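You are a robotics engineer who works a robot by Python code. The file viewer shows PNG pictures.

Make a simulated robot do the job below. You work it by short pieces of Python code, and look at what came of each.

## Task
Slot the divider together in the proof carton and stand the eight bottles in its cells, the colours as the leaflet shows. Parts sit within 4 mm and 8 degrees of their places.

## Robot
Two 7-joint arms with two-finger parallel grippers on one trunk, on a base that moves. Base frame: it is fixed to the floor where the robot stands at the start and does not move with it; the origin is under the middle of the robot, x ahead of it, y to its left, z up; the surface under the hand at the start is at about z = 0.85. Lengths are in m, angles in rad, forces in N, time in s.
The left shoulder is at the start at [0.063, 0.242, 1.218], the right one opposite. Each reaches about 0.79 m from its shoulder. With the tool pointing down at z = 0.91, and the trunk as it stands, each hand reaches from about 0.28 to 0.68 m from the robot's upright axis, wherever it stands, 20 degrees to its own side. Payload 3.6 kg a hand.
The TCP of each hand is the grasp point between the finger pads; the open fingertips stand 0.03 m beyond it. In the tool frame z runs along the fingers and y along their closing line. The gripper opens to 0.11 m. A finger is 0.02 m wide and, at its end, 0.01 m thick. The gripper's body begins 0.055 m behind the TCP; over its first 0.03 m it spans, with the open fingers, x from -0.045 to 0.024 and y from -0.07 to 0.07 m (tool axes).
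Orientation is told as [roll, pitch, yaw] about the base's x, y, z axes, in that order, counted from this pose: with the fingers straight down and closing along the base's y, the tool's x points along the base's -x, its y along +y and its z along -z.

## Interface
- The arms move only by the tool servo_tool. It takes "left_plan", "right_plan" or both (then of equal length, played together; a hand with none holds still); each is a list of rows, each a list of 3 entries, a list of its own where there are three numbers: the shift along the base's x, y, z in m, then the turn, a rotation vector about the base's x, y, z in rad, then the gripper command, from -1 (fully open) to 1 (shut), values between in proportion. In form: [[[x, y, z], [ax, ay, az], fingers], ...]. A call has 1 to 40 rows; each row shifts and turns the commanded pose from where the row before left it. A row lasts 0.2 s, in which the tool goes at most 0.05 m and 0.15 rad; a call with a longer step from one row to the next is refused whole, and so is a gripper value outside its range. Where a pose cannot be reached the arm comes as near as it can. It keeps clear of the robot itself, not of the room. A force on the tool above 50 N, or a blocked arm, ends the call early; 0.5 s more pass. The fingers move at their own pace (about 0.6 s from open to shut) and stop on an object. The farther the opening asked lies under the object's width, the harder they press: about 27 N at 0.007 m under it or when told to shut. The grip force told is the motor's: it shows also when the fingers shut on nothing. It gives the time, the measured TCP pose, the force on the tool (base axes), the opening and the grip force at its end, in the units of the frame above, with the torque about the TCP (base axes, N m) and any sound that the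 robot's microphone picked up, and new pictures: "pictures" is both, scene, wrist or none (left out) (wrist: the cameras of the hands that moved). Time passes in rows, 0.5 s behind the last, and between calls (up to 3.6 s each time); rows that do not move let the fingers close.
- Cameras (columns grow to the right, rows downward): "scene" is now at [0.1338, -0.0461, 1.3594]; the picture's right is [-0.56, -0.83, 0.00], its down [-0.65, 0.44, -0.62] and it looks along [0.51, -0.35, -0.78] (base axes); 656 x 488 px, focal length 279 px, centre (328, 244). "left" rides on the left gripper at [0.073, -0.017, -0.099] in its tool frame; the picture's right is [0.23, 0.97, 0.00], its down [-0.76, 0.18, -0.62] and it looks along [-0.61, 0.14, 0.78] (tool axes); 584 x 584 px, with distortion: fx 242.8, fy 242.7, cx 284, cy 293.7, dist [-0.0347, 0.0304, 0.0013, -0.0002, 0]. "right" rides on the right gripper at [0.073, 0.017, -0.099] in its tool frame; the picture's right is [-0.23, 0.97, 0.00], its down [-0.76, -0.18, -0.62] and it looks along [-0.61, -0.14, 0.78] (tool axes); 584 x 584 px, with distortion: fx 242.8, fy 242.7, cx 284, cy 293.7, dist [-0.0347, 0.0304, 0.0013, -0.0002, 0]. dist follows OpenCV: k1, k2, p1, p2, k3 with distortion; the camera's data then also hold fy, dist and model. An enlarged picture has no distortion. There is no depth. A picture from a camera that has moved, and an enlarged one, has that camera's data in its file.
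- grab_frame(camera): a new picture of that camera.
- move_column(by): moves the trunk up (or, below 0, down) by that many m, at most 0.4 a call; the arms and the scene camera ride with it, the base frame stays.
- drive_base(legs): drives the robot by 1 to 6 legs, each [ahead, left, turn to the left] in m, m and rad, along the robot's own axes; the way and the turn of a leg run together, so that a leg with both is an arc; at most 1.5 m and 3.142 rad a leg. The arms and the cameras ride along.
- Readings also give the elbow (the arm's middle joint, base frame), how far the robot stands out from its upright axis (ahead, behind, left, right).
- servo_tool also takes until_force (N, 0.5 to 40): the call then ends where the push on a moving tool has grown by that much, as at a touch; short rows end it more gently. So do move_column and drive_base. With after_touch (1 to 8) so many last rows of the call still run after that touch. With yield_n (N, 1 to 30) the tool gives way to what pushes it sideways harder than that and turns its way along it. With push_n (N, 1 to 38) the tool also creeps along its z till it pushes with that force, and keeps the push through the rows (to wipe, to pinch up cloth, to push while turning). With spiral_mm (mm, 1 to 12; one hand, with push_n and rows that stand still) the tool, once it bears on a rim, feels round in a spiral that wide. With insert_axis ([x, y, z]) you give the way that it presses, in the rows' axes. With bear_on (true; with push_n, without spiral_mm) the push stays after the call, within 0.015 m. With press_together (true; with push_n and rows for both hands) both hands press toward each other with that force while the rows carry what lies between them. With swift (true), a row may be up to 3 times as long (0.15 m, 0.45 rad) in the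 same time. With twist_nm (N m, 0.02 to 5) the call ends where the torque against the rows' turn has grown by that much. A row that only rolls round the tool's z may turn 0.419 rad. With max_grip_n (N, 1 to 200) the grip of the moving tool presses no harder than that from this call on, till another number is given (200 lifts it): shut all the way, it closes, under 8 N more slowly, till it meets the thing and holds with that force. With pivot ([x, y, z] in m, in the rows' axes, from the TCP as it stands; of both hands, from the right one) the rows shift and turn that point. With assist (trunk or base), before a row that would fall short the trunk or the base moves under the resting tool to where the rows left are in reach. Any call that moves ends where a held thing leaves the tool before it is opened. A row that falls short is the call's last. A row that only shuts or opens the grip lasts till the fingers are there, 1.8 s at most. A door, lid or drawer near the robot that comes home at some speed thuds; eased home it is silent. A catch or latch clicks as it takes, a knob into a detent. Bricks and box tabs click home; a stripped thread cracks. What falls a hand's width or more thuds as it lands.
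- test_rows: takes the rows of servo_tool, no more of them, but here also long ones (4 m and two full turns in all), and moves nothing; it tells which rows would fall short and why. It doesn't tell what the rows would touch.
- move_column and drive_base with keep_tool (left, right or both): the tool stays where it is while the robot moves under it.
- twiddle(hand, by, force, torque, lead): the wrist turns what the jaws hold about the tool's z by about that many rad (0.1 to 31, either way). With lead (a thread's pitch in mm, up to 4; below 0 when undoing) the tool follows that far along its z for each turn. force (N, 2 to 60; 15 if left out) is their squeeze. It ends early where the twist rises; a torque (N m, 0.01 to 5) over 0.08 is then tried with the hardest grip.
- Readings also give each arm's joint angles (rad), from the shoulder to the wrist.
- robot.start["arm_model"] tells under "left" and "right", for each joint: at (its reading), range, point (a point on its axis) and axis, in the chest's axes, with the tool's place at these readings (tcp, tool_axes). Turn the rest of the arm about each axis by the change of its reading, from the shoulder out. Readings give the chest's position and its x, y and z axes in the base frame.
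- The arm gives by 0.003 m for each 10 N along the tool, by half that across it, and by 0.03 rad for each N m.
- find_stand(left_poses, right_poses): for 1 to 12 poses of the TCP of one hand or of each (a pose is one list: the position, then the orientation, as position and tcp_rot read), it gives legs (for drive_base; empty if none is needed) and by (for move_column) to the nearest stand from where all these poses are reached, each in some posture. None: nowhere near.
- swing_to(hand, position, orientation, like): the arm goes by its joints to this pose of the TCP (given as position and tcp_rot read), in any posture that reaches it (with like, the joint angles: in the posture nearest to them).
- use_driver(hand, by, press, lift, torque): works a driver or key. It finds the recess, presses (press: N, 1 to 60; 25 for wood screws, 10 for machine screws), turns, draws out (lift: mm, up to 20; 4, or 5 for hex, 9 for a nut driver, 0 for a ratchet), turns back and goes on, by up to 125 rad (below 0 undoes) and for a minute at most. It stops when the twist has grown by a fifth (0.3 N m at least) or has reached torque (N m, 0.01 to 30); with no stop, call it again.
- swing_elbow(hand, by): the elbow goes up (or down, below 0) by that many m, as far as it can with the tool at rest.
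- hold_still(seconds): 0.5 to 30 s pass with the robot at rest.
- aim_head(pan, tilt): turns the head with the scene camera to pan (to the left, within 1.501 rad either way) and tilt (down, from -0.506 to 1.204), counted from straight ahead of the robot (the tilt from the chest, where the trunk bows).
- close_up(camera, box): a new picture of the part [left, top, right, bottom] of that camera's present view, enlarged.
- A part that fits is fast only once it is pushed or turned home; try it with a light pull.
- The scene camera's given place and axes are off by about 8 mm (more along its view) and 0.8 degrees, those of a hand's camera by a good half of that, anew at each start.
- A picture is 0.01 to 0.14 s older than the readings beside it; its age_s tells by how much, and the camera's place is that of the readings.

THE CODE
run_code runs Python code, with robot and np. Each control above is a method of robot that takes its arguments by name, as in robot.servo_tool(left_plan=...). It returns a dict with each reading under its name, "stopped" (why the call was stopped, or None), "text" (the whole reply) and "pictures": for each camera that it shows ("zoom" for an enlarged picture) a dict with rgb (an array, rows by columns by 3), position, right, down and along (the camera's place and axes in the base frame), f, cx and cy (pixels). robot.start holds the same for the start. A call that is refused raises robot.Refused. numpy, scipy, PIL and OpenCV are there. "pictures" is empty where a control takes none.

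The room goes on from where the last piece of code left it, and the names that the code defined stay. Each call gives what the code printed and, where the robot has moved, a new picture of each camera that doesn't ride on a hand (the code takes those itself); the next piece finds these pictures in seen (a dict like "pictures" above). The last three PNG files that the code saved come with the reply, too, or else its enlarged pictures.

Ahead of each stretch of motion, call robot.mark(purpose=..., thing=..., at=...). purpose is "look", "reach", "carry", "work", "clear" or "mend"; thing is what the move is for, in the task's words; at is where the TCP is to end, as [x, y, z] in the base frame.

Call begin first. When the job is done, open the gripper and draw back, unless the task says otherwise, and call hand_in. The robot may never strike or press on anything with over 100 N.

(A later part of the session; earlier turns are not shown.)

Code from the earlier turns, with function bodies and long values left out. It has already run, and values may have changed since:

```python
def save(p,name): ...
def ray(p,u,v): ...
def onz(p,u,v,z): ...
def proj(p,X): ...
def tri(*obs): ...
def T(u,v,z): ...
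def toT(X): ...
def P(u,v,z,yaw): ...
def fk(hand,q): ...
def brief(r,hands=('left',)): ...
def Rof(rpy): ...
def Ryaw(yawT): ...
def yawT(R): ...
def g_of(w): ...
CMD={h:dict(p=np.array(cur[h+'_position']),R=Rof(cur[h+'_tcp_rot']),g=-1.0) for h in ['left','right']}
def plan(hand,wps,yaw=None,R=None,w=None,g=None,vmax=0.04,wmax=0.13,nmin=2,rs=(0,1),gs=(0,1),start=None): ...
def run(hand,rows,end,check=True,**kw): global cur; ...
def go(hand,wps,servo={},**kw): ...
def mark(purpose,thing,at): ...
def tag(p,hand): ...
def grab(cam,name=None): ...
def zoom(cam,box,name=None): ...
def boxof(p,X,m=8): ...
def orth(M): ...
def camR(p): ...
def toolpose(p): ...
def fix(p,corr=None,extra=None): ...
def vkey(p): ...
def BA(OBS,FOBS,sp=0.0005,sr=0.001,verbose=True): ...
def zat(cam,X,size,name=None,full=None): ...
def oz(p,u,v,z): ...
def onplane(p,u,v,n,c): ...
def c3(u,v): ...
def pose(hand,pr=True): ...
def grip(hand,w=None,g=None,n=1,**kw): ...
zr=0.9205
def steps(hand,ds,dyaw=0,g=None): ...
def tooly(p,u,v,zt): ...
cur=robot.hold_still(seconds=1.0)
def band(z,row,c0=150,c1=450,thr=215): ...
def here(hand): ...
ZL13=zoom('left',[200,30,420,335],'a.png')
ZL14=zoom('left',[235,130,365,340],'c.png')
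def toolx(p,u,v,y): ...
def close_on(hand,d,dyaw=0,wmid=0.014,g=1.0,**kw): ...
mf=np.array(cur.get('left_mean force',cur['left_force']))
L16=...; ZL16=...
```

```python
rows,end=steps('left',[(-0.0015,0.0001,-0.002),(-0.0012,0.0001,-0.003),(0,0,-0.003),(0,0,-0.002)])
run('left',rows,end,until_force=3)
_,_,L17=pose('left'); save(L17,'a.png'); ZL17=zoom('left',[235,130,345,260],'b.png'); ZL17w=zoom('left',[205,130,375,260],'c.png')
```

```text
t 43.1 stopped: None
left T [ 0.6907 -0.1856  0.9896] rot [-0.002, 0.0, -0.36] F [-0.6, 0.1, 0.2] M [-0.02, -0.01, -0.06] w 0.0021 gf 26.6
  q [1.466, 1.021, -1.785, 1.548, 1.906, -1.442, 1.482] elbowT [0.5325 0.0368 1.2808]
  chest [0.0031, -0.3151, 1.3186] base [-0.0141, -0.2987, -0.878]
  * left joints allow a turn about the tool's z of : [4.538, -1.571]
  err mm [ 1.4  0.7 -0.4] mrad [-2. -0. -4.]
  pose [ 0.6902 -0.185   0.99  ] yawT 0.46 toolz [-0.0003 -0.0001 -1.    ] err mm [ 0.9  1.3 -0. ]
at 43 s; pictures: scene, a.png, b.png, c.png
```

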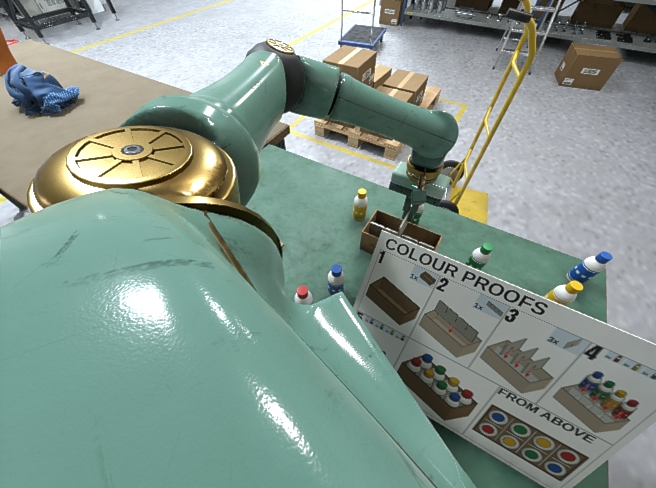

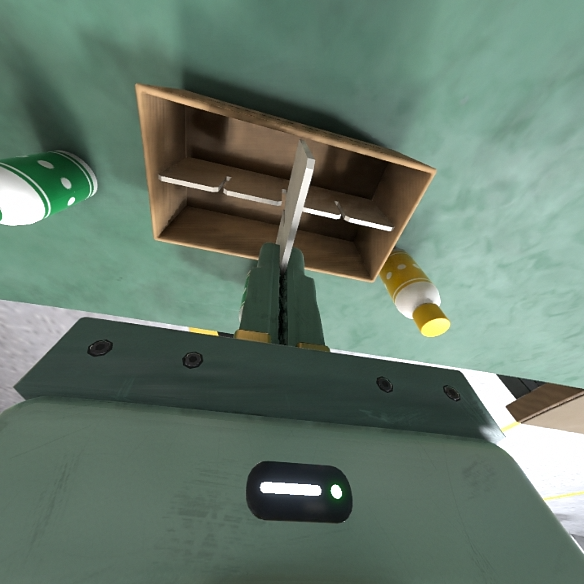

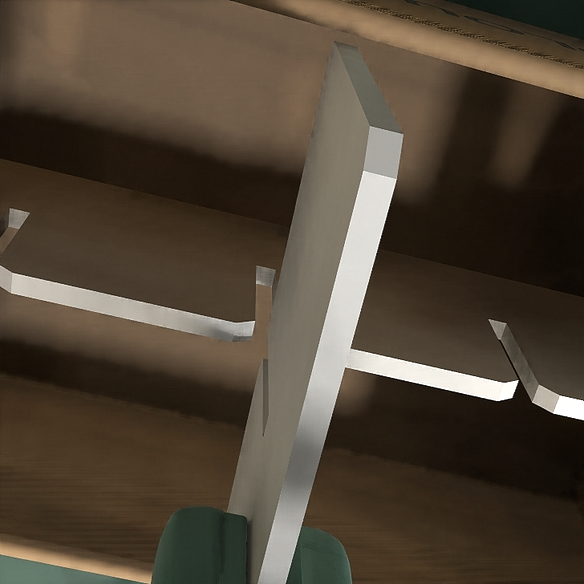

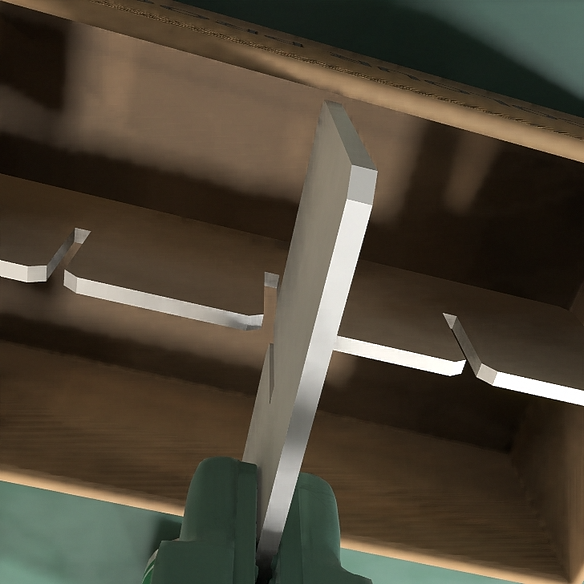

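```python
for zt_ in (0.0725,0.0735):
    print('long',zt_)
    for n,u,v,z in [('s3a',14,272,0),('s3a2',11,293,0),('s2b',236,323,0),('s2b2',233,342,0),('s2bl',255,320,.003),('s1b',500,383,0),('s1b2',496,402,0),('s1a',557,396,0),('s1a2',553,415,0),('fl3',10,208,.033),('fl3b',30,212,.033),('fl2',257,265,.033),('fl2b',276,270,.033),('fl1',487,319,.033),('fl1b',505,323,.033)]: print(n,tooly(ZL17,u,v,zt_+z)*1000)
for n,u,v in [('FR',138,87),('FL',434,171),('BL',371,280),('BR',156,238)]: print(n,tooly(L17,u,v,0.070)*1000)
```

```text
long 0.0725
s3a [ 21.1041 -40.6669  72.5   ]
s3a2 [ 17.9038 -40.8725  72.5   ]
s2b [21.0913 -6.2428 72.5   ]
s2b2 [18.1005 -6.0995 72.5   ]
s2bl [21.2542 -3.2433 75.5   ]
s1b [21.1761 37.4656 72.5   ]
s1b2 [18.0386 37.9529 72.5   ]
s1a [21.1881 47.3322 72.5   ]
s1a2 [18.0252 47.9369 72.5   ]
fl3 [ 21.1433 -47.1638 105.5   ]
fl3b [ 21.2658 -43.6997 105.5   ]
fl2 [ 21.4287  -2.9844 105.5   ]
fl2b [ 21.3481   0.5582 105.5   ]
fl1 [ 21.5525  40.8918 105.5   ]
fl1b [ 21.6016  44.4292 105.5   ]
long 0.0735
s3a [ 20.7842 -40.8176  73.5   ]
s3a2 [ 17.5651 -41.0243  73.5   ]
s2b [20.7713 -6.1921 73.5   ]
s2b2 [17.763 -6.048 73.5  ]
s2bl [20.9407 -3.1762 76.5   ]
s1b [20.8565 37.7719 73.5   ]
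s1b2 [17.7007 38.262  73.5   ]
s1a [20.8686 47.6962 73.5   ]
s1a2 [17.6872 48.3044 73.5   ]
fl3 [ 20.8753 -47.322  106.5   ]
fl3b [ 20.9984 -43.8408 106.5   ]
fl2 [ 21.1621  -2.926  106.5   ]
fl2b [ 21.0811   0.634  106.5   ]
fl1 [ 21.2865  41.1653 106.5   ]
fl1b [ 21.3359  44.7201 106.5   ]
FR [ 63.8513 -90.3948  70.    ]
FL [63.1428 87.2434 70.    ]
BL [-25.2243  85.4284  70.    ]
BR [-24.5621 -90.3451  70.    ]
at 43 s; pictures: none, as the robot has not moved
```

```python
rows,end=steps('left',[(0,-0.0014,0),(0,0,-0.0005)]+[(0,0,-0.001)]*6+[(0,0,-0.0015),(0,0,-0.002),(0,0,-0.002),(0,0,-0.002)])
run('left',rows,end,until_force=3)
_,_,L18=pose('left'); save(L18,'a.png'); ZL18=zoom('left',[235,130,345,260],'b.png')
```

```text
t 45.9 stopped: None
left T [ 0.6891 -0.1858  0.975 ] rot [-0.002, 0.002, -0.36] F [0.0, 0.1, 0.3] M [0.0, -0.02, 0.01] w 0.0021 gf 27.6
  q [1.435, 1.007, -1.787, 1.532, 1.88, -1.407, 1.473] elbowT [0.5354 0.0329 1.2778]
  chest [0.003, -0.3151, 1.3186] base [-0.0141, -0.2987, -0.878]
  * left joints allow a turn about the tool's z of : [4.538, -1.571]
  err mm [-0.2  1.9 -1. ] mrad [-2.  2. -4.]
  pose [ 0.6878 -0.1862  0.9757] yawT 0.35 toolz [-0.0019 -0.0023 -1.    ] err mm [-1.5  1.5 -0.3]
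at 46 s; pictures: scene, a.png, b.png
```

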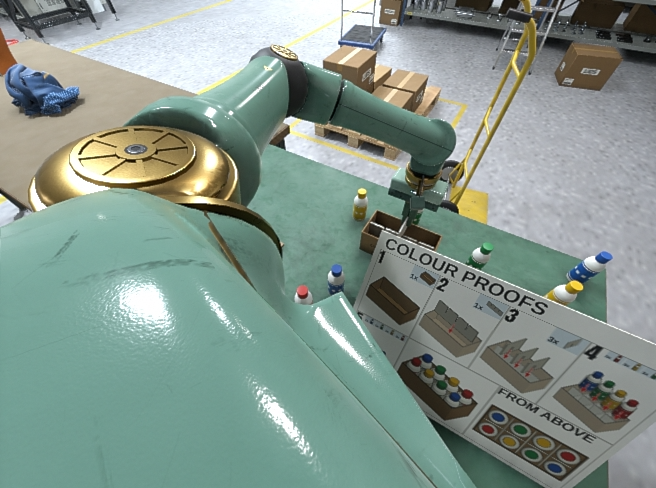

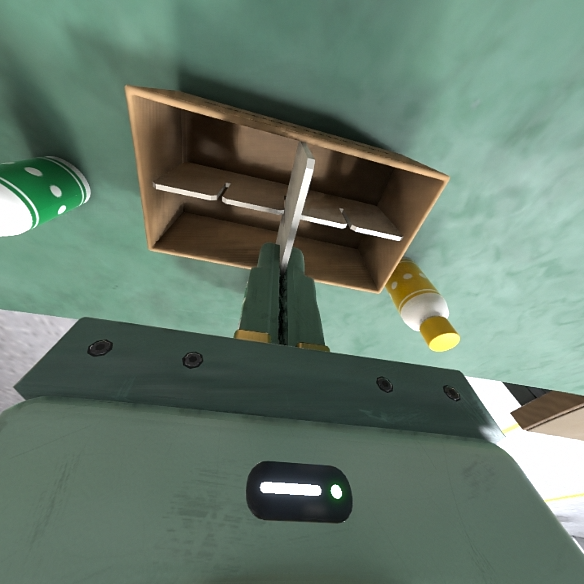

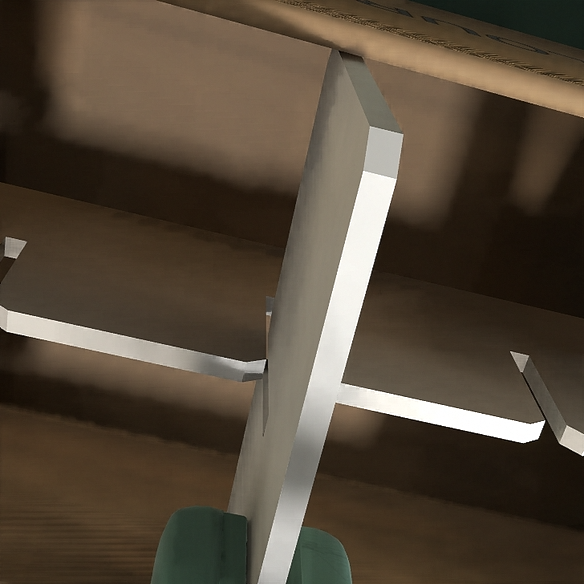

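```python
ds=[(0.0004,0,-0.003)]+[(0,0,-0.004)]*3+[(0,0,-0.0025)]*4+[(0,0,-0.004)]*5+[(0,0,-0.003),(0,0,-0.002)]+[(0,0,-0.001)]*8
rows,END=steps('left',ds)
run('left',rows,END,until_force=5)
_,_,L19=pose('left'); save(L19,'a.png'); ZL19=zoom('left',[235,130,365,290],'b.png')
```

```text
t 50.5 stopped: stopped in row 21 (left hand): the force on the tool changed by as much as was asked; the commanded pose now lies on the row's line, as far along as the tool got
left T [ 0.6894 -0.1884  0.9237] rot [-0.006, 0.001, -0.359] F [-0.1, 0.7, 2.0] M [0.03, 0.02, 0.05] w 0.0021 gf 27.0
  q [1.319, 0.946, -1.78, 1.421, 1.808, -1.281, 1.4] elbowT [0.5347 0.0188 1.2501]
  chest [0.0027, -0.3151, 1.3186] base [-0.0141, -0.2987, -0.878]
  * left joints allow a turn about the tool's z of : [4.363, -1.571]
  * stopped in row 21 (left hand) : the force on the tool changed by as much as was asked; the commanded pose now lies on the row's line, as far along as the tool got
  err mm [-0.3 -0.7  5.7] mrad [-6.   0.9 -2.9]
  pose [ 0.6882 -0.1864  0.9238] yawT 0.46 toolz [-0.0021 -0.0058 -1.    ] err mm [-1.2  2.   0.1]
at 50 s; pictures: scene, a.png, b.png
```

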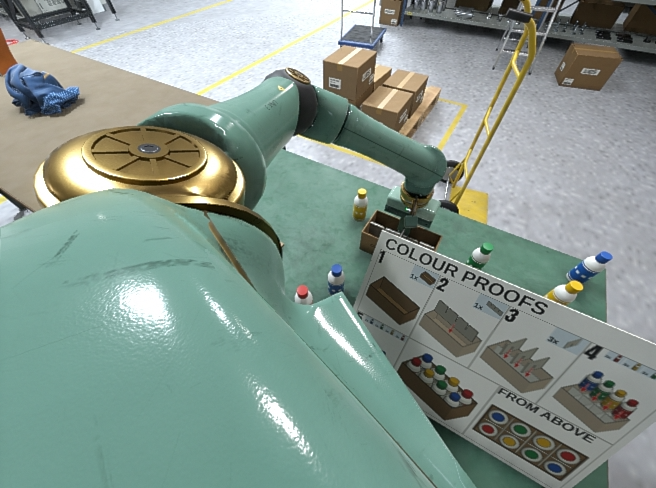

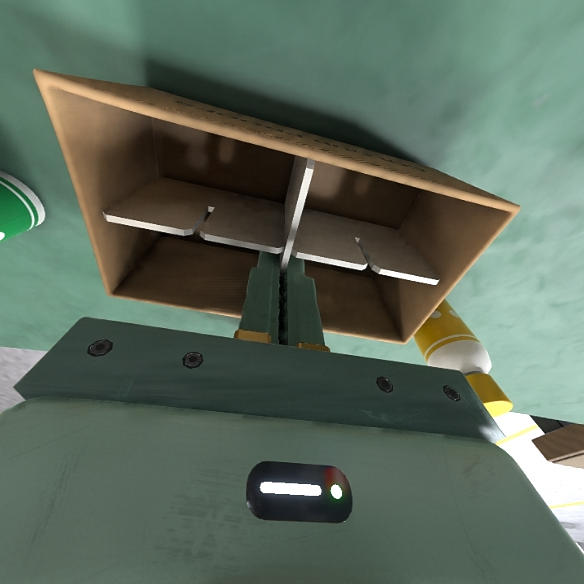

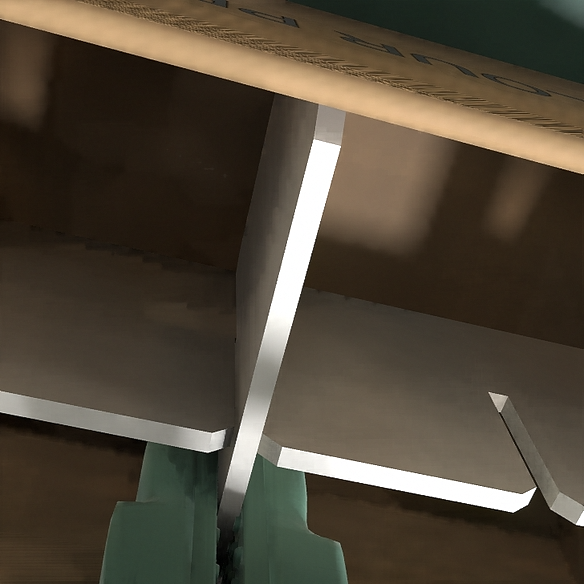

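```python
CMD['left']['p']=np.r_[END['p'][:2],0.9235]
u0,v0,_=here('left')
mark('clear','first cross strip',(u0,v0,0.97))
grip('left',w=0.016)
mark('reach','second cross strip',(0.4118,0.133,0.928))
go('left',[(u0,v0,0.965),(0.665,-0.16,1.015),(0.54,0.02,1.03),(0.42,0.127,1.0),(0.4118,0.133,0.965),(0.4118,0.133,0.928)],yaw=-89.7,rs=(0.1,0.85),w=0.024,gs=(0.2,0.3),vmax=0.035)
_,_,L20=pose('left'); save(L20,'a.png'); ZL20=zoom('left',[235,130,365,340],'b.png'); zoom('scene',[350,180,460,262],'c.png');
```

```text
t 51.0 stopped: None
left T [ 0.6897 -0.1869  0.9243] rot [-0.006, 0.001, -0.359] F [0.2, -0.6, -0.1] M [-0.01, 0.01, 0.0] w 0.0161 gf 0.1
  q [1.318, 0.944, -1.78, 1.415, 1.812, -1.283, 1.395] elbowT [0.5366 0.0176 1.2522]
  chest [0.0031, -0.3152, 1.3186] base [-0.0141, -0.2987, -0.878]
  * left_mean force : [-0.01, 0.08, 0.75]
  * right_mean force : [-0.17, -0.1, -0.19]
  * left joints allow a turn about the tool's z of : [4.363, -1.571]
  err mm [-0.   0.8  0.8] mrad [-6.   0.9 -2.9]
t 55.9 stopped: None
left T [0.4134 0.1335 0.9291] rot [0.002, 0.0, -1.931] F [-0.3, -0.1, -1.0] M [-0.02, -0.01, -0.02] w 0.0233 gf 0.1
  q [1.525, 2.251, -2.311, 2.128, 1.386, -1.002, -0.764] elbowT [0.2179 0.2184 1.3168]
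  chest [0.0028, -0.3149, 1.3186] base [-0.0141, -0.2987, -0.878]
  * left joints allow a turn about the tool's z of : [2.269, -3.84]
  err mm [1.6 0.5 1.1] mrad [ 0.  -2.   1.1]
  pose [0.4117 0.135  0.9279] yawT -89.55 toolz [ 0.0031  0.     -1.    ] err mm [-0.1  2.  -0.1]
at 56 s; pictures: scene, a.png, b.png, c.png
```

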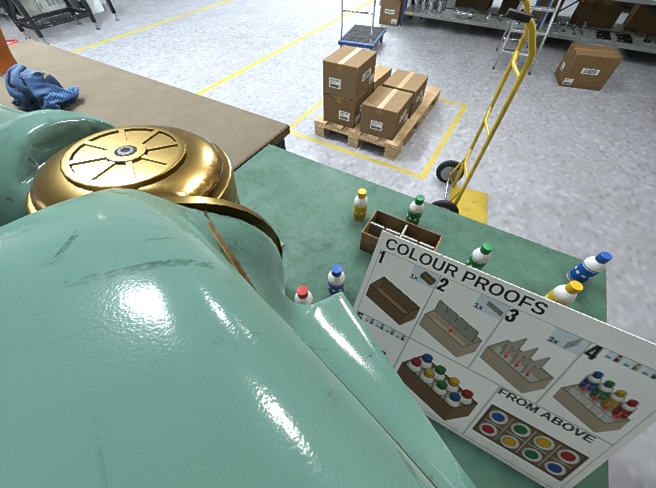

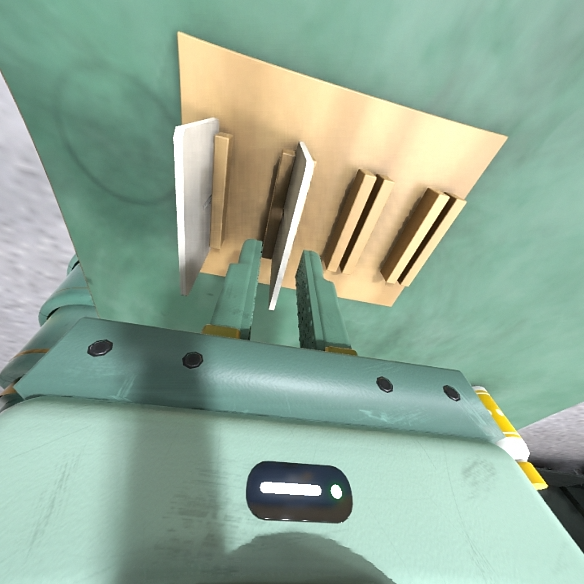

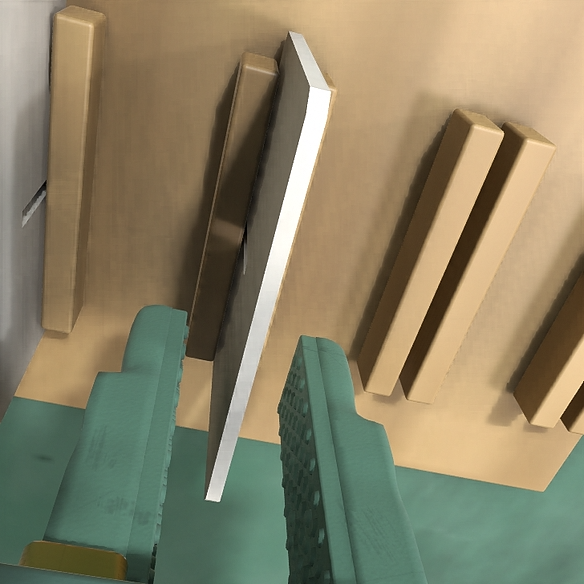

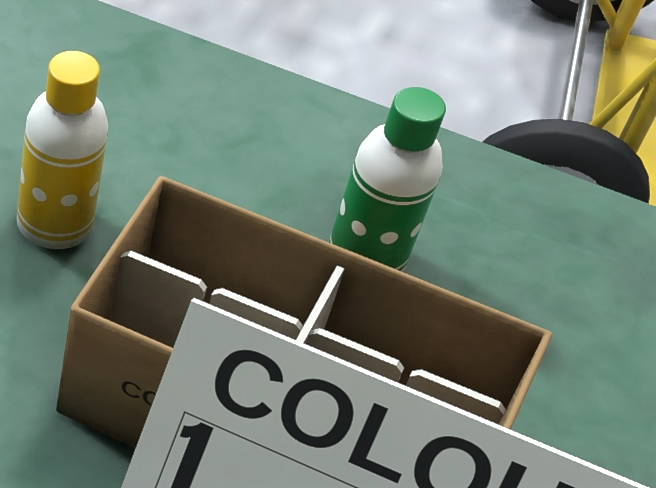

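```python
grip('left',g=1.0)
mf=np.array(cur['left_mean force'])
if np.linalg.norm(mf)<3 and cur['left_width']>0.0012:
    mark('carry','second cross strip',(0.6892,-0.2313,0.923))
    u0,v0,_=here('left')
    go('left',[(u0,v0,0.965),(0.44,0.11,1.03),(0.62,-0.13,1.05),(0.686,-0.227,1.028),(0.6892,-0.2313,1.01),(0.6892,-0.2313,0.996)],yaw=0.4,rs=(0.15,0.88),vmax=0.035)
    _,_,L21=pose('left'); save(L21,'a.png'); ZL21=zoom('left',[235,130,345,260],'b.png')
```

```text
t 56.5 stopped: None
left T [0.4134 0.1334 0.9289] rot [0.002, 0.0, -1.931] F [0.0, -0.4, -0.2] M [0.0, -0.01, 0.01] w 0.0022 gf 27.4
  q [1.525, 2.25, -2.313, 2.126, 1.386, -1.002, -0.764] elbowT [0.2179 0.2184 1.3168]
  chest [0.0028, -0.3149, 1.3186] base [-0.0141, -0.2987, -0.878]
  * left_mean force : [-0.01, 0.0, 0.22]
  * right_mean force : [-0.2, -0.07, -0.13]
  * left joints allow a turn about the tool's z of : [2.269, -3.84]
  err mm [1.6 0.4 0.9] mrad [ 0.  -2.   1.1]
t 60.8 stopped: None
left T [ 0.6892 -0.2311  0.9971] rot [0.002, -0.001, -0.361] F [0.3, 0.5, -0.1] M [-0.01, -0.06, 0.01] w 0.0022 gf 27.3
  q [1.274, 0.916, -1.468, 1.508, 1.862, -1.655, 1.616] elbowT [0.5393 0.01   1.2488]
  chest [0.0028, -0.3152, 1.3196] base [-0.0141, -0.2987, -0.878]
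  * left joints allow a turn about the tool's z of : [4.712, -1.396]
  err mm [-0.   0.2  1.1] mrad [ 2.  -1.  -1.5]
  pose [ 0.6879 -0.2303  0.9978] yawT 0.32 toolz [ 0.0022 -0.0005 -1.    ] err mm [-1.3  1.   1.8]
at 61 s; pictures: scene, a.png, b.png
```

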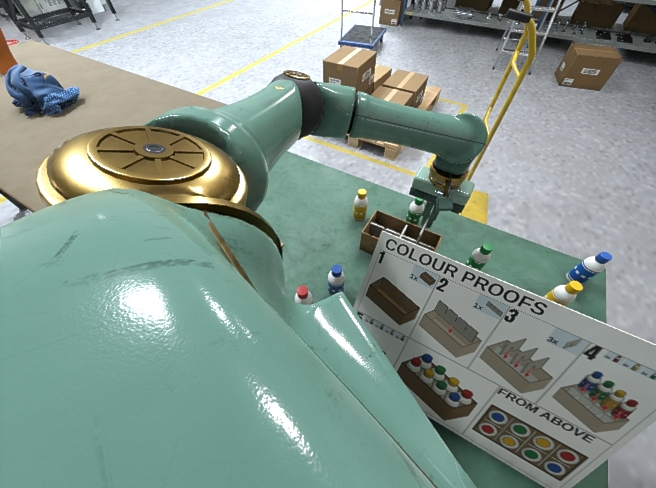

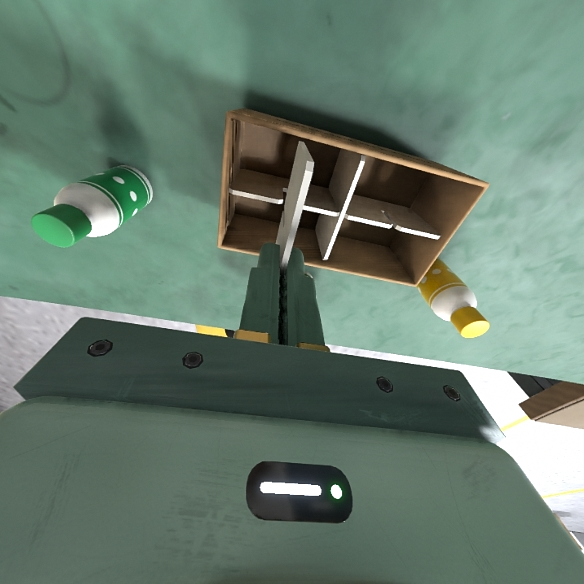

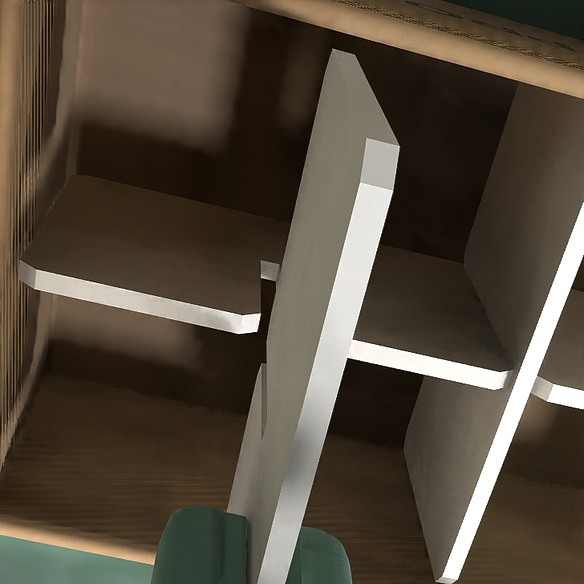

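```python
e_=tooly(ZL21,383,141,.0095); sl=np.array([e_[0]-0.0411,0.0005])
a_=tooly(ZL21,242,324,0.080); b_=tooly(ZL21,494,380,0.080); f_=tooly(ZL21,262,260,0.113)
tg=np.array([a_[0],np.mean([a_[1]+.0048,b_[1]+.0048-.044,f_[1]+.00175])]); print(e_,a_,b_,f_); off=tg-sl; print('off',off*1000)
def slide(off,z0,zend=0.924):
    global END
    ds=[(-off[0],off[1],-0.001),(0,0,-0.002)]+[(0,0,-0.002)]*6+[(0,0,-0.004)]*5+[(0,0,-0.003)]*4
    left=z0-zend+sum(d[2] for d in ds)-0.006
    ds+=[(0,0,-left/5)]*5+[(0,0,-0.002)]*2+[(0,0,-0.001)]*8
    rows,END=steps('left',ds); run('left',rows,END,until_force=5)
if np.abs(off).max()<0.003:
    slide(off*0.9,0.9974)
    _,_,L22=pose('left'); save(L22,'a.png'); ZL22=zoom('left',[235,130,365,290],'b.png')
```

```text
[0.0598 0.0001 0.0095] [ 0.0188 -0.0049  0.08  ] [0.019  0.0386 0.08  ] [ 0.0205 -0.0018  0.113 ]
off [ 0.0506 -0.7543]
t 64.8 stopped: stopped in row 18 (left hand): the force on the tool changed by as much as was asked; the commanded pose now lies on the row's line, as far along as the tool got
left T [ 0.6898 -0.2332  0.953 ] rot [0.002, -0.001, -0.361] F [-1.1, -0.4, -0.9] M [0.0, -0.01, -0.04] w 0.0022 gf 26.6
  q [1.189, 0.864, -1.466, 1.419, 1.777, -1.552, 1.546] elbowT [ 0.5345 -0.0009  1.2252]
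  chest [0.0027, -0.3149, 1.3196] base [-0.0141, -0.2987, -0.878]
  * left joints allow a turn about the tool's z of : [4.538, -1.396]
  * stopped in row 18 (left hand) : the force on the tool changed by as much as was asked; the commanded pose now lies on the row's line, as far along as the tool got
  err mm [ 0.6 -1.2 36.4] mrad [ 2.  -1.  -1.5]
  pose [ 0.6897 -0.2349  0.9539] yawT 0.24 toolz [ 0.0013  0.0021 -1.    ] err mm [-0.1 -1.7  0.9]
at 65 s; pictures: scene, a.png, b.png
```

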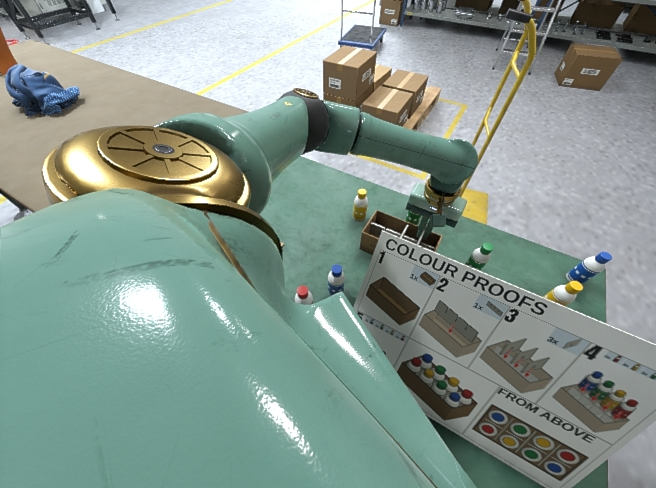

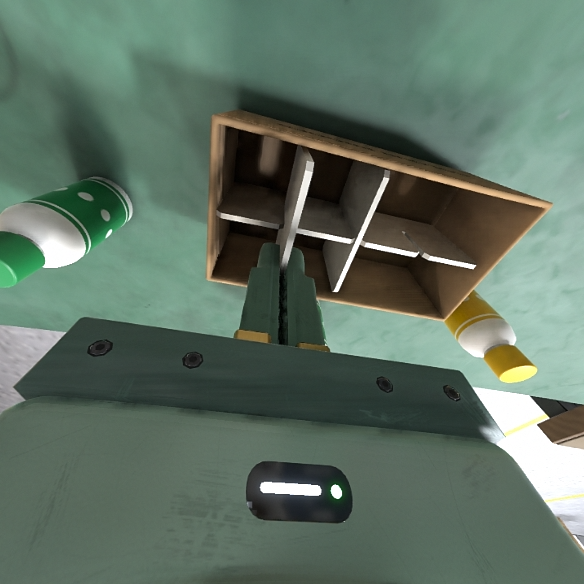

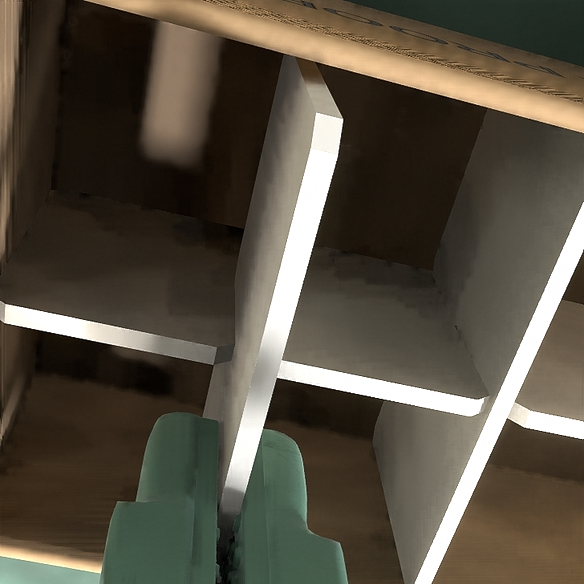

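```python
print('end',tooly(ZL22,329,116,.0095)*1000)
for zt_ in (0.0355,0.0365):
    for n,u,v in [('Rend',4,313),('s3b',216,354),('s2a',470,407),('s2b',527,420),('c1a',575,228),('c1b',425,580)]: print(n,tooly(ZL22,u,v,zt_)*1000)
for n,u,v in [('FR',215,117),('FL',549,205),('BL',444,318),('BR',208,279)]: print(n,tooly(L22,u,v,0.033)*1000,oz(L22,u,v,zr))
ZL22b=zoom('left',[235,160,333,258],'a.png'); zoom('scene',[380,190,460,262],'b.png');
```

```text
end [59.6865  0.0669  9.5   ]
Rend [ 18.3961 -37.8491  35.5   ]
s3b [19.1069 -4.2258 35.5   ]
s2a [19.3568 39.2877 35.5   ]
s2b [19.2238 49.6618 35.5   ]
c1a [49.7382 43.2271 35.5   ]
c1b [-16.9509  44.9744  35.5   ]
Rend [ 17.9675 -38.0203  36.5   ]
s3b [18.6837 -4.1461 36.5   ]
s2a [18.9355 39.6922 36.5   ]
s2b [18.8015 50.1437 36.5   ]
c1a [49.5436 43.661  36.5   ]
c1b [-17.6432  45.4214  36.5   ]
FR [ 63.7801 -42.7047  33.    ] [ 0.6261 -0.2778  0.9205]
FL [ 63.7504 134.5118  33.    ] [ 0.6255 -0.0998  0.9205]
BL [-23.6788 134.2745  33.    ] [ 0.7134 -0.0996  0.9205]
BR [-26.0075 -42.8096  33.    ] [ 0.7162 -0.2776  0.9205]
at 65 s; pictures: a.png, b.png
```

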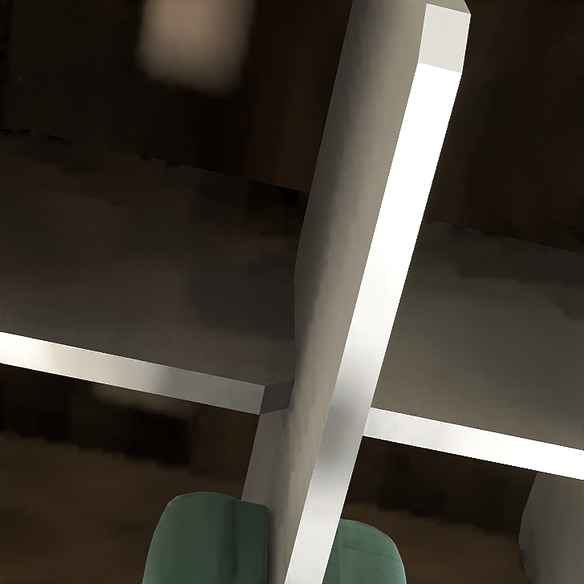

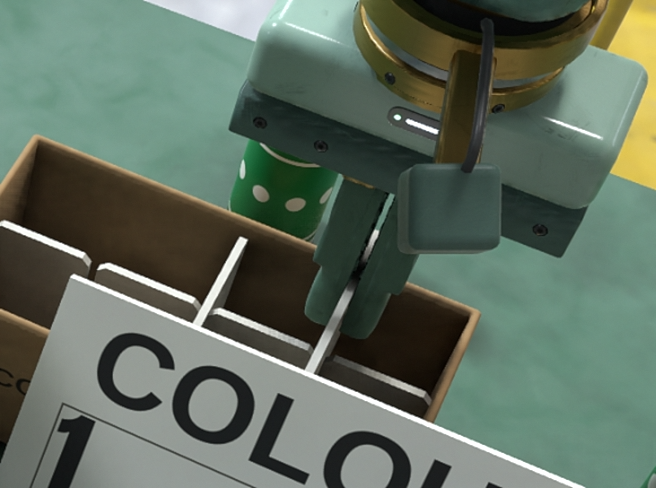

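```python
CMD['left']['p']=np.r_[END['p'][:2],0.953]
ds=[(0,0.0012,0)]+[(0,0,-0.001)]*3+[(0,0,-0.002)]+[(0,0,-0.003)]*6+[(0,0,-0.002)]*2+[(0,0,-0.001)]*9
rows,END=steps('left',ds); run('left',rows,END,until_force=7)
_,_,L23=pose('left'); save(L23,'a.png'); ZL23=zoom('left',[235,130,365,290],'b.png')
```

```text
t 69.4 stopped: stopped in row 20 (left hand): the force on the tool changed by as much as was asked; the commanded pose now lies on the row's line, as far along as the tool got
left T [ 0.6904 -0.2314  0.9247] rot [0.0, -0.001, -0.361] F [0.5, -1.0, 1.6] M [-0.03, 0.03, 0.03] w 0.0022 gf 27.1
  q [1.134, 0.836, -1.464, 1.356, 1.728, -1.484, 1.494] elbowT [ 0.5339 -0.0075  1.2131]
  chest [0.0026, -0.315, 1.3196] base [-0.0141, -0.2987, -0.878]
  * left joints allow a turn about the tool's z of : [4.363, -1.571]
  * stopped in row 20 (left hand) : the force on the tool changed by as much as was asked; the commanded pose now lies on the row's line, as far along as the tool got
  err mm [ 1.2 -0.6  7.7] mrad [ 0.  -1.  -1.5]
  pose [ 0.6893 -0.231   0.9237] yawT 0.31 toolz [ 0.0012 -0.0001 -1.    ] err mm [-1.1  0.3 -1. ]
at 69 s; pictures: scene, a.png, b.png
```

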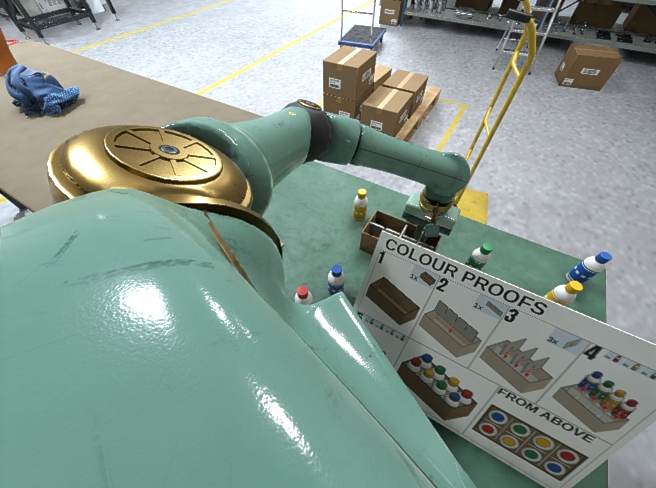

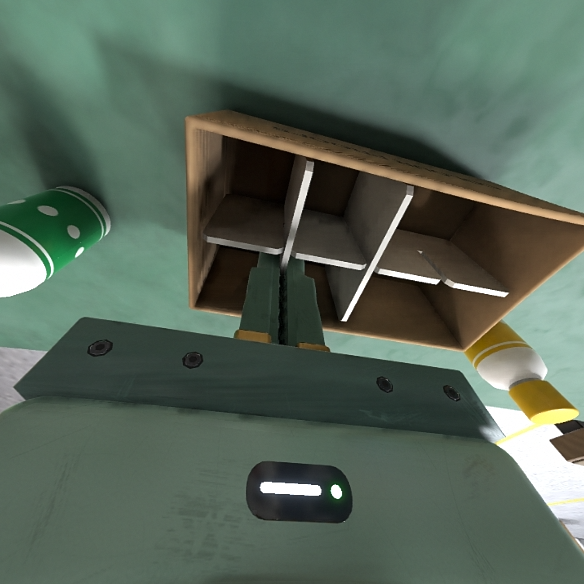

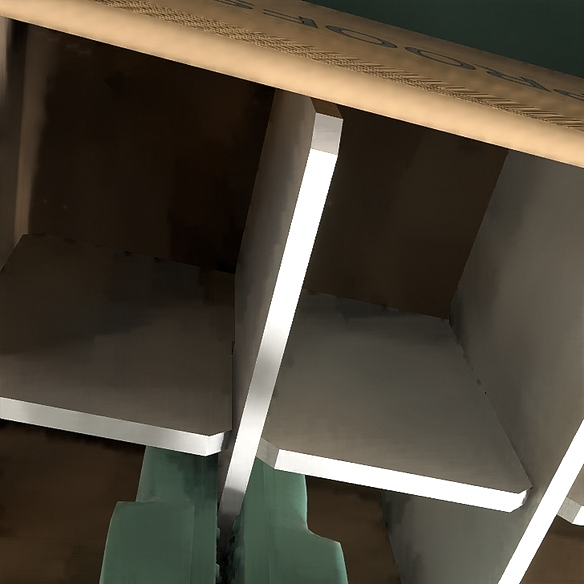

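```python
CMD['left']['p']=np.r_[END['p'][:2],0.9237]
u0,v0,_=here('left')
mark('clear','second cross strip',(u0,v0,0.97))
grip('left',w=0.016)
mark('reach','third cross strip',(0.3615,0.1325,0.928))
go('left',[(u0,v0,0.965),(0.665,-0.20,1.015),(0.52,0.02,1.03),(0.37,0.128,1.0),(0.3615,0.1325,0.965),(0.3615,0.1325,0.928)],yaw=-89.7,rs=(0.1,0.85),w=0.024,gs=(0.2,0.3),vmax=0.035)
_,_,L24=pose('left'); save(L24,'a.png'); ZL24=zoom('left',[235,130,365,340],'b.png'); zoom('scene',[350,180,460,262],'c.png');
```

```text
t 69.9 stopped: None
left T [ 0.6902 -0.231   0.9241] rot [0.002, 0.001, -0.361] F [0.3, 0.2, -0.1] M [-0.01, 0.01, -0.01] w 0.0162 gf 0.1
  q [1.134, 0.834, -1.464, 1.353, 1.728, -1.485, 1.492] elbowT [ 0.53   -0.01    1.2139]
  chest [0.0029, -0.315, 1.3196] base [-0.0141, -0.2987, -0.878]
  * left_mean force : [-0.31, 0.13, 0.74]
  * right_mean force : [-0.27, 0.25, -0.18]
  * left joints allow a turn about the tool's z of : [4.363, -1.571]
  err mm [ 1.1 -0.2  0.4] mrad [ 2.   1.  -1.5]
t 74.6 stopped: None
left T [0.3597 0.1328 0.93  ] rot [-0.005, 0.0, -1.931] F [-0.3, 0.1, -0.7] M [0.0, -0.02, 0.01] w 0.0244 gf 0.0
  q [1.239, 2.225, -2.323, 2.215, 1.154, -0.716, -0.663] elbowT [0.2302 0.2163 1.3663]
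  chest [0.0018, -0.3153, 1.3198] base [-0.0141, -0.2987, -0.878]
  * left joints allow a turn about the tool's z of : [4.887, -3.84]
  err mm [-1.8  0.3  2. ] mrad [-0.   5.   1.1]
  pose [0.3603 0.1345 0.9302] yawT -89.68 toolz [-0.0049  0.0002 -1.    ] err mm [-1.2  2.   2.2]
at 75 s; pictures: scene, a.png, b.png, c.png
```

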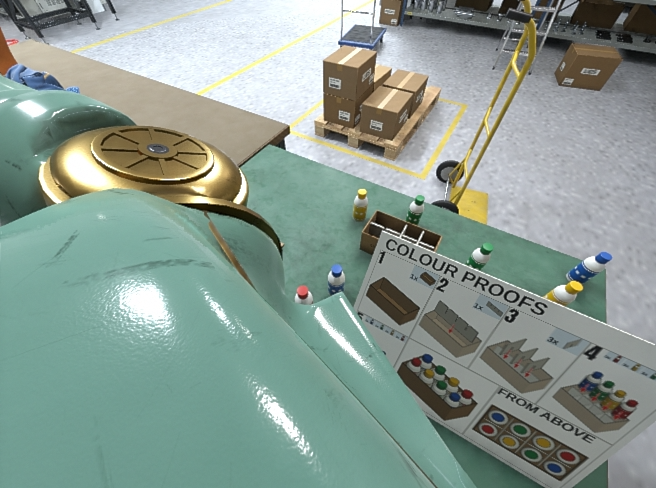

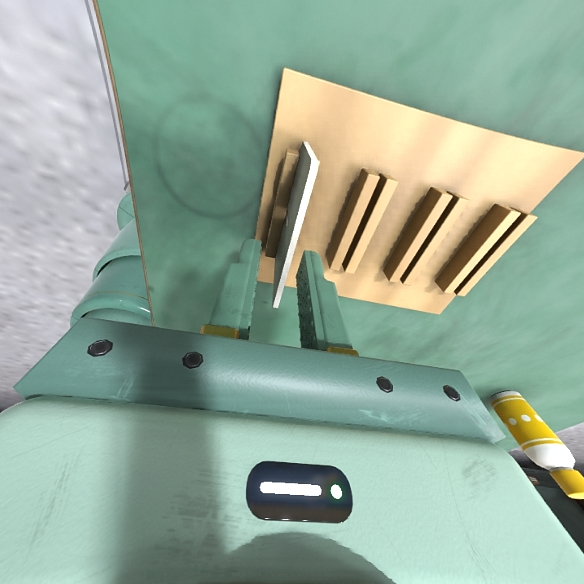

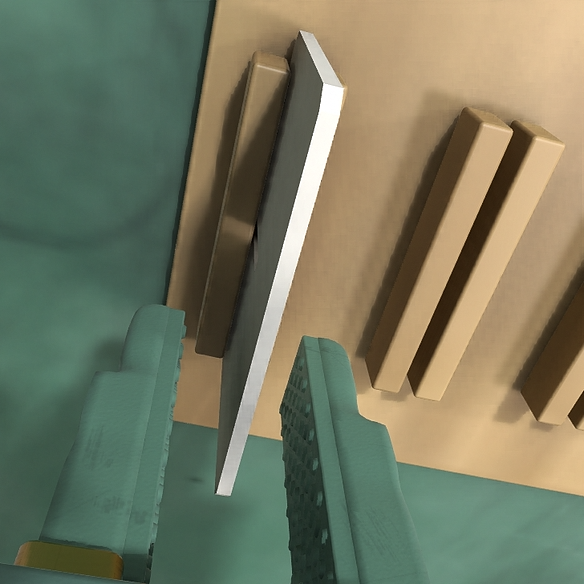

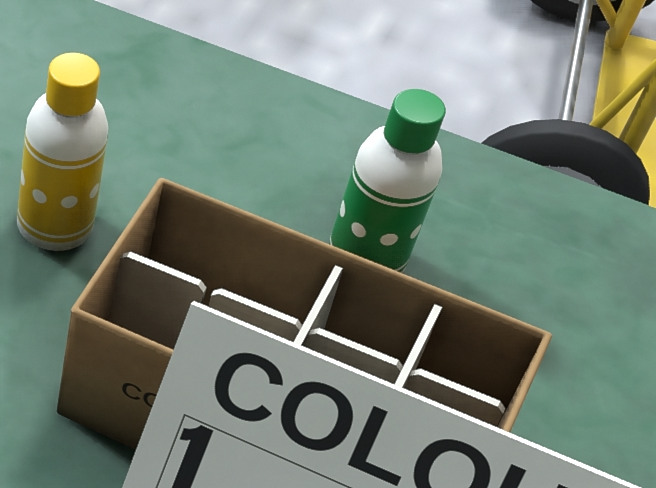

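```python
close_on('left',(0.0012,0,-0.001))
pose('left')
mf=np.array(cur['left_mean force'])
if np.linalg.norm(mf)<3 and cur['left_width']>0.0012:
    mark('carry','third cross strip',(0.6892,-0.143,0.924))
    u0,v0,_=here('left')
    go('left',[(u0,v0,0.965),(0.395,0.115,1.03),(0.61,-0.06,1.05),(0.685,-0.139,1.028),(0.6892,-0.143,1.01),(0.6892,-0.143,0.997)],yaw=0.4,rs=(0.15,0.88),vmax=0.035)
    _,_,L25=pose('left'); save(L25,'a.png'); ZL25=zoom('left',[235,130,345,260],'b.png')
```

```text
t 75.7 stopped: None
left T [0.3633 0.1339 0.9287] rot [0.004, 0.004, -1.933] F [0.2, 0.4, 0.8] M [0.03, 0.02, 0.0] w 0.002 gf 27.6
  q [1.253, 2.224, -2.334, 2.213, 1.133, -0.721, -0.644] elbowT [0.2292 0.2163 1.3644]
  chest [0.0016, -0.3152, 1.3198] base [-0.0141, -0.2987, -0.878]
  * left_mean force : [0.17, 0.19, 0.24]
  * right_mean force : [-0.06, -0.13, 0.13]
  * left joints allow a turn about the tool's z of : [4.887, -3.84]
  err mm [0.6 1.4 1.7] mrad [ 4.  -4.  -0.9]
  pose [0.3617 0.1332 0.928 ] yawT -89.73 toolz [ 0.002   0.0056 -1.    ] err mm [-1.   0.7  1. ]
t 80.0 stopped: None
left T [ 0.6898 -0.1436  0.9976] rot [0.002, -0.002, -0.362] F [-0.9, -1.1, -1.4] M [0.02, 0.0, 0.01] w 0.002 gf 27.6
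  q [0.939, 1.1, -1.058, 1.6, 1.819, -1.768, 1.503] elbowT [0.5012 0.0709 1.2257]
  chest [0.0018, -0.3157, 1.3203] base [-0.0141, -0.2987, -0.878]
  * left joints allow a turn about the tool's z of : [4.538, -1.396]
  err mm [ 0.6 -0.6  0.6] mrad [ 2.  -2.  -2.5]
  pose [ 0.688  -0.1437  0.9965] yawT 0.31 toolz [ 0.0012  0.0008 -1.    ] err mm [-1.2 -0.7 -0.5]
at 80 s; pictures: scene, a.png, b.png
```

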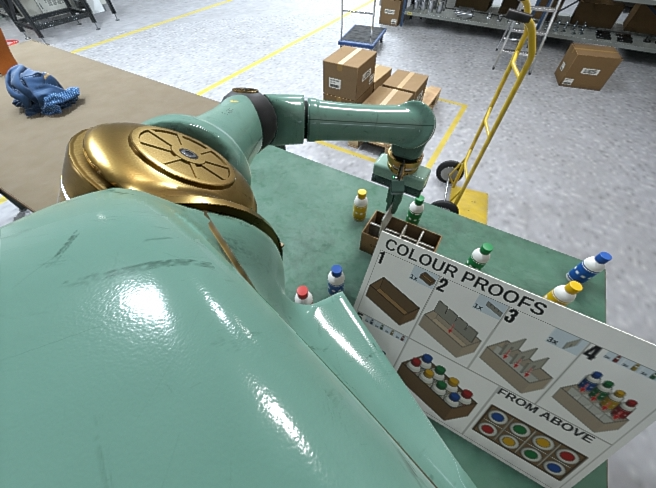

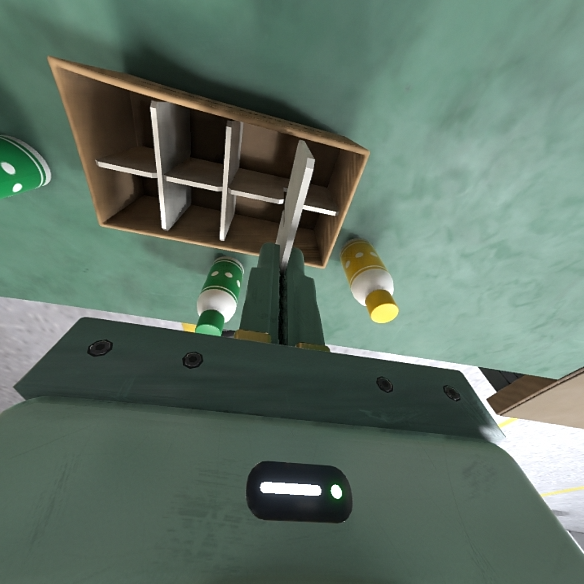

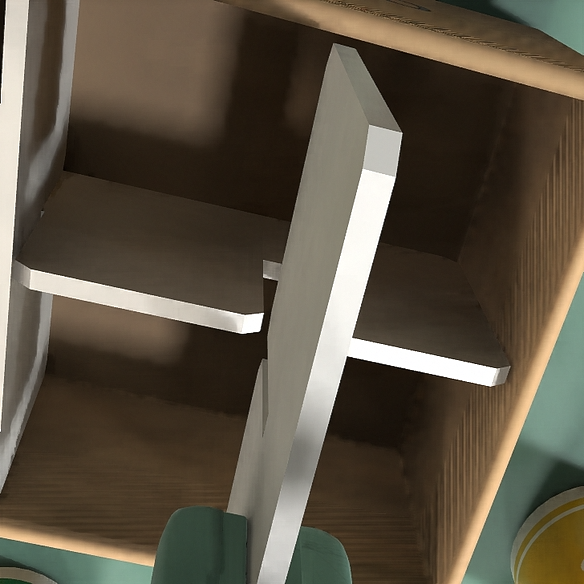

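```python
e_=tooly(ZL25,385,127,.010); e2_=tooly(ZL25,345,45,.070); sl=np.array([(e_[0]+e2_[0])/2-0.0411,0.0005])
a_=tooly(ZL25,245,324,0.080); b_=tooly(ZL25,496,376,0.080); f_=tooly(ZL25,264,260,0.113); c_=tooly(ZL25,28,279,0.080)
tg=np.array([a_[0],np.mean([a_[1]+.0048,b_[1]-.038,f_[1]+.00175,c_[1]+.0392])]); print(e_,e2_,a_,b_,f_,c_); off=tg-sl; print('off',off*1000)
for n,u,v in [('FR',51,60),('FL',366,153),('BL',324,265),('BR',102,224)]: print(n,tooly(L25,u,v,0.077)*1000,oz(L25,u,v,zr))
def slide(off,z0,zend=0.924):
    global END
    ds=[(-off[0],off[1],-0.001),(0,0,-0.002)]+[(0,0,-0.002)]*6+[(0,0,-0.004)]*5+[(0,0,-0.002)]*6
    left=z0-zend+sum(d[2] for d in ds)-0.006
    ds+=[(0,0,-left/5)]*5+[(0,0,-0.002)]*2+[(0,0,-0.001)]*8
    rows,END=steps('left',ds); run('left',rows,END,until_force=8)
if np.abs(off).max()<0.003:
    slide(off*0.7,0.997)
    _,_,L26=pose('left'); save(L26,'a.png'); ZL26=zoom('left',[235,130,365,290],'b.png')
```

```text
[0.0608 0.     0.01  ] [0.0606 0.0003 0.07  ] [ 0.0189 -0.0044  0.08  ] [0.0198 0.0387 0.08  ] [ 0.0206 -0.0015  0.113 ] [ 0.0181 -0.0395  0.08  ]
off [-0.7575 -0.244 ]
FR [  62.3921 -133.2439   77.    ] [ 0.6263 -0.2765  0.9205]
FL [62.2412 42.7348 77.    ] [ 0.6255 -0.1016  0.9205]
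BL [-23.7891  43.4722  77.    ] [ 0.7111 -0.1004  0.9205]
BR [ -25.537  -132.1676   77.    ] [ 0.7137 -0.275   0.9205]
t 87.1 stopped: stopped in row 33 (left hand): the force on the tool changed by as much as was asked; the commanded pose now lies on the row's line, as far along as the tool got
left T [ 0.6909 -0.1435  0.9242] rot [0.005, 0.005, -0.363] F [0.5, 0.0, 1.6] M [0.03, 0.08, -0.02] w 0.002 gf 27.0
  q [0.831, 1.002, -1.07, 1.442, 1.667, -1.592, 1.367] elbowT [0.4983 0.052  1.1965]
  chest [0.0015, -0.3153, 1.3203] base [-0.0141, -0.2987, -0.878]
  * left joints allow a turn about the tool's z of : [4.363, -1.571]
  * stopped in row 33 (left hand) : the force on the tool changed by as much as was asked; the commanded pose now lies on the row's line, as far along as the tool got
  err mm [ 1.2 -0.4  6.2] mrad [ 5.   5.  -3.5]
  pose [ 0.6904 -0.1437  0.9239] yawT 0.05 toolz [-0.0046  0.0033 -1.    ] err mm [-0.5 -0.1 -0.3]
at 87 s; pictures: scene, a.png, b.png
```

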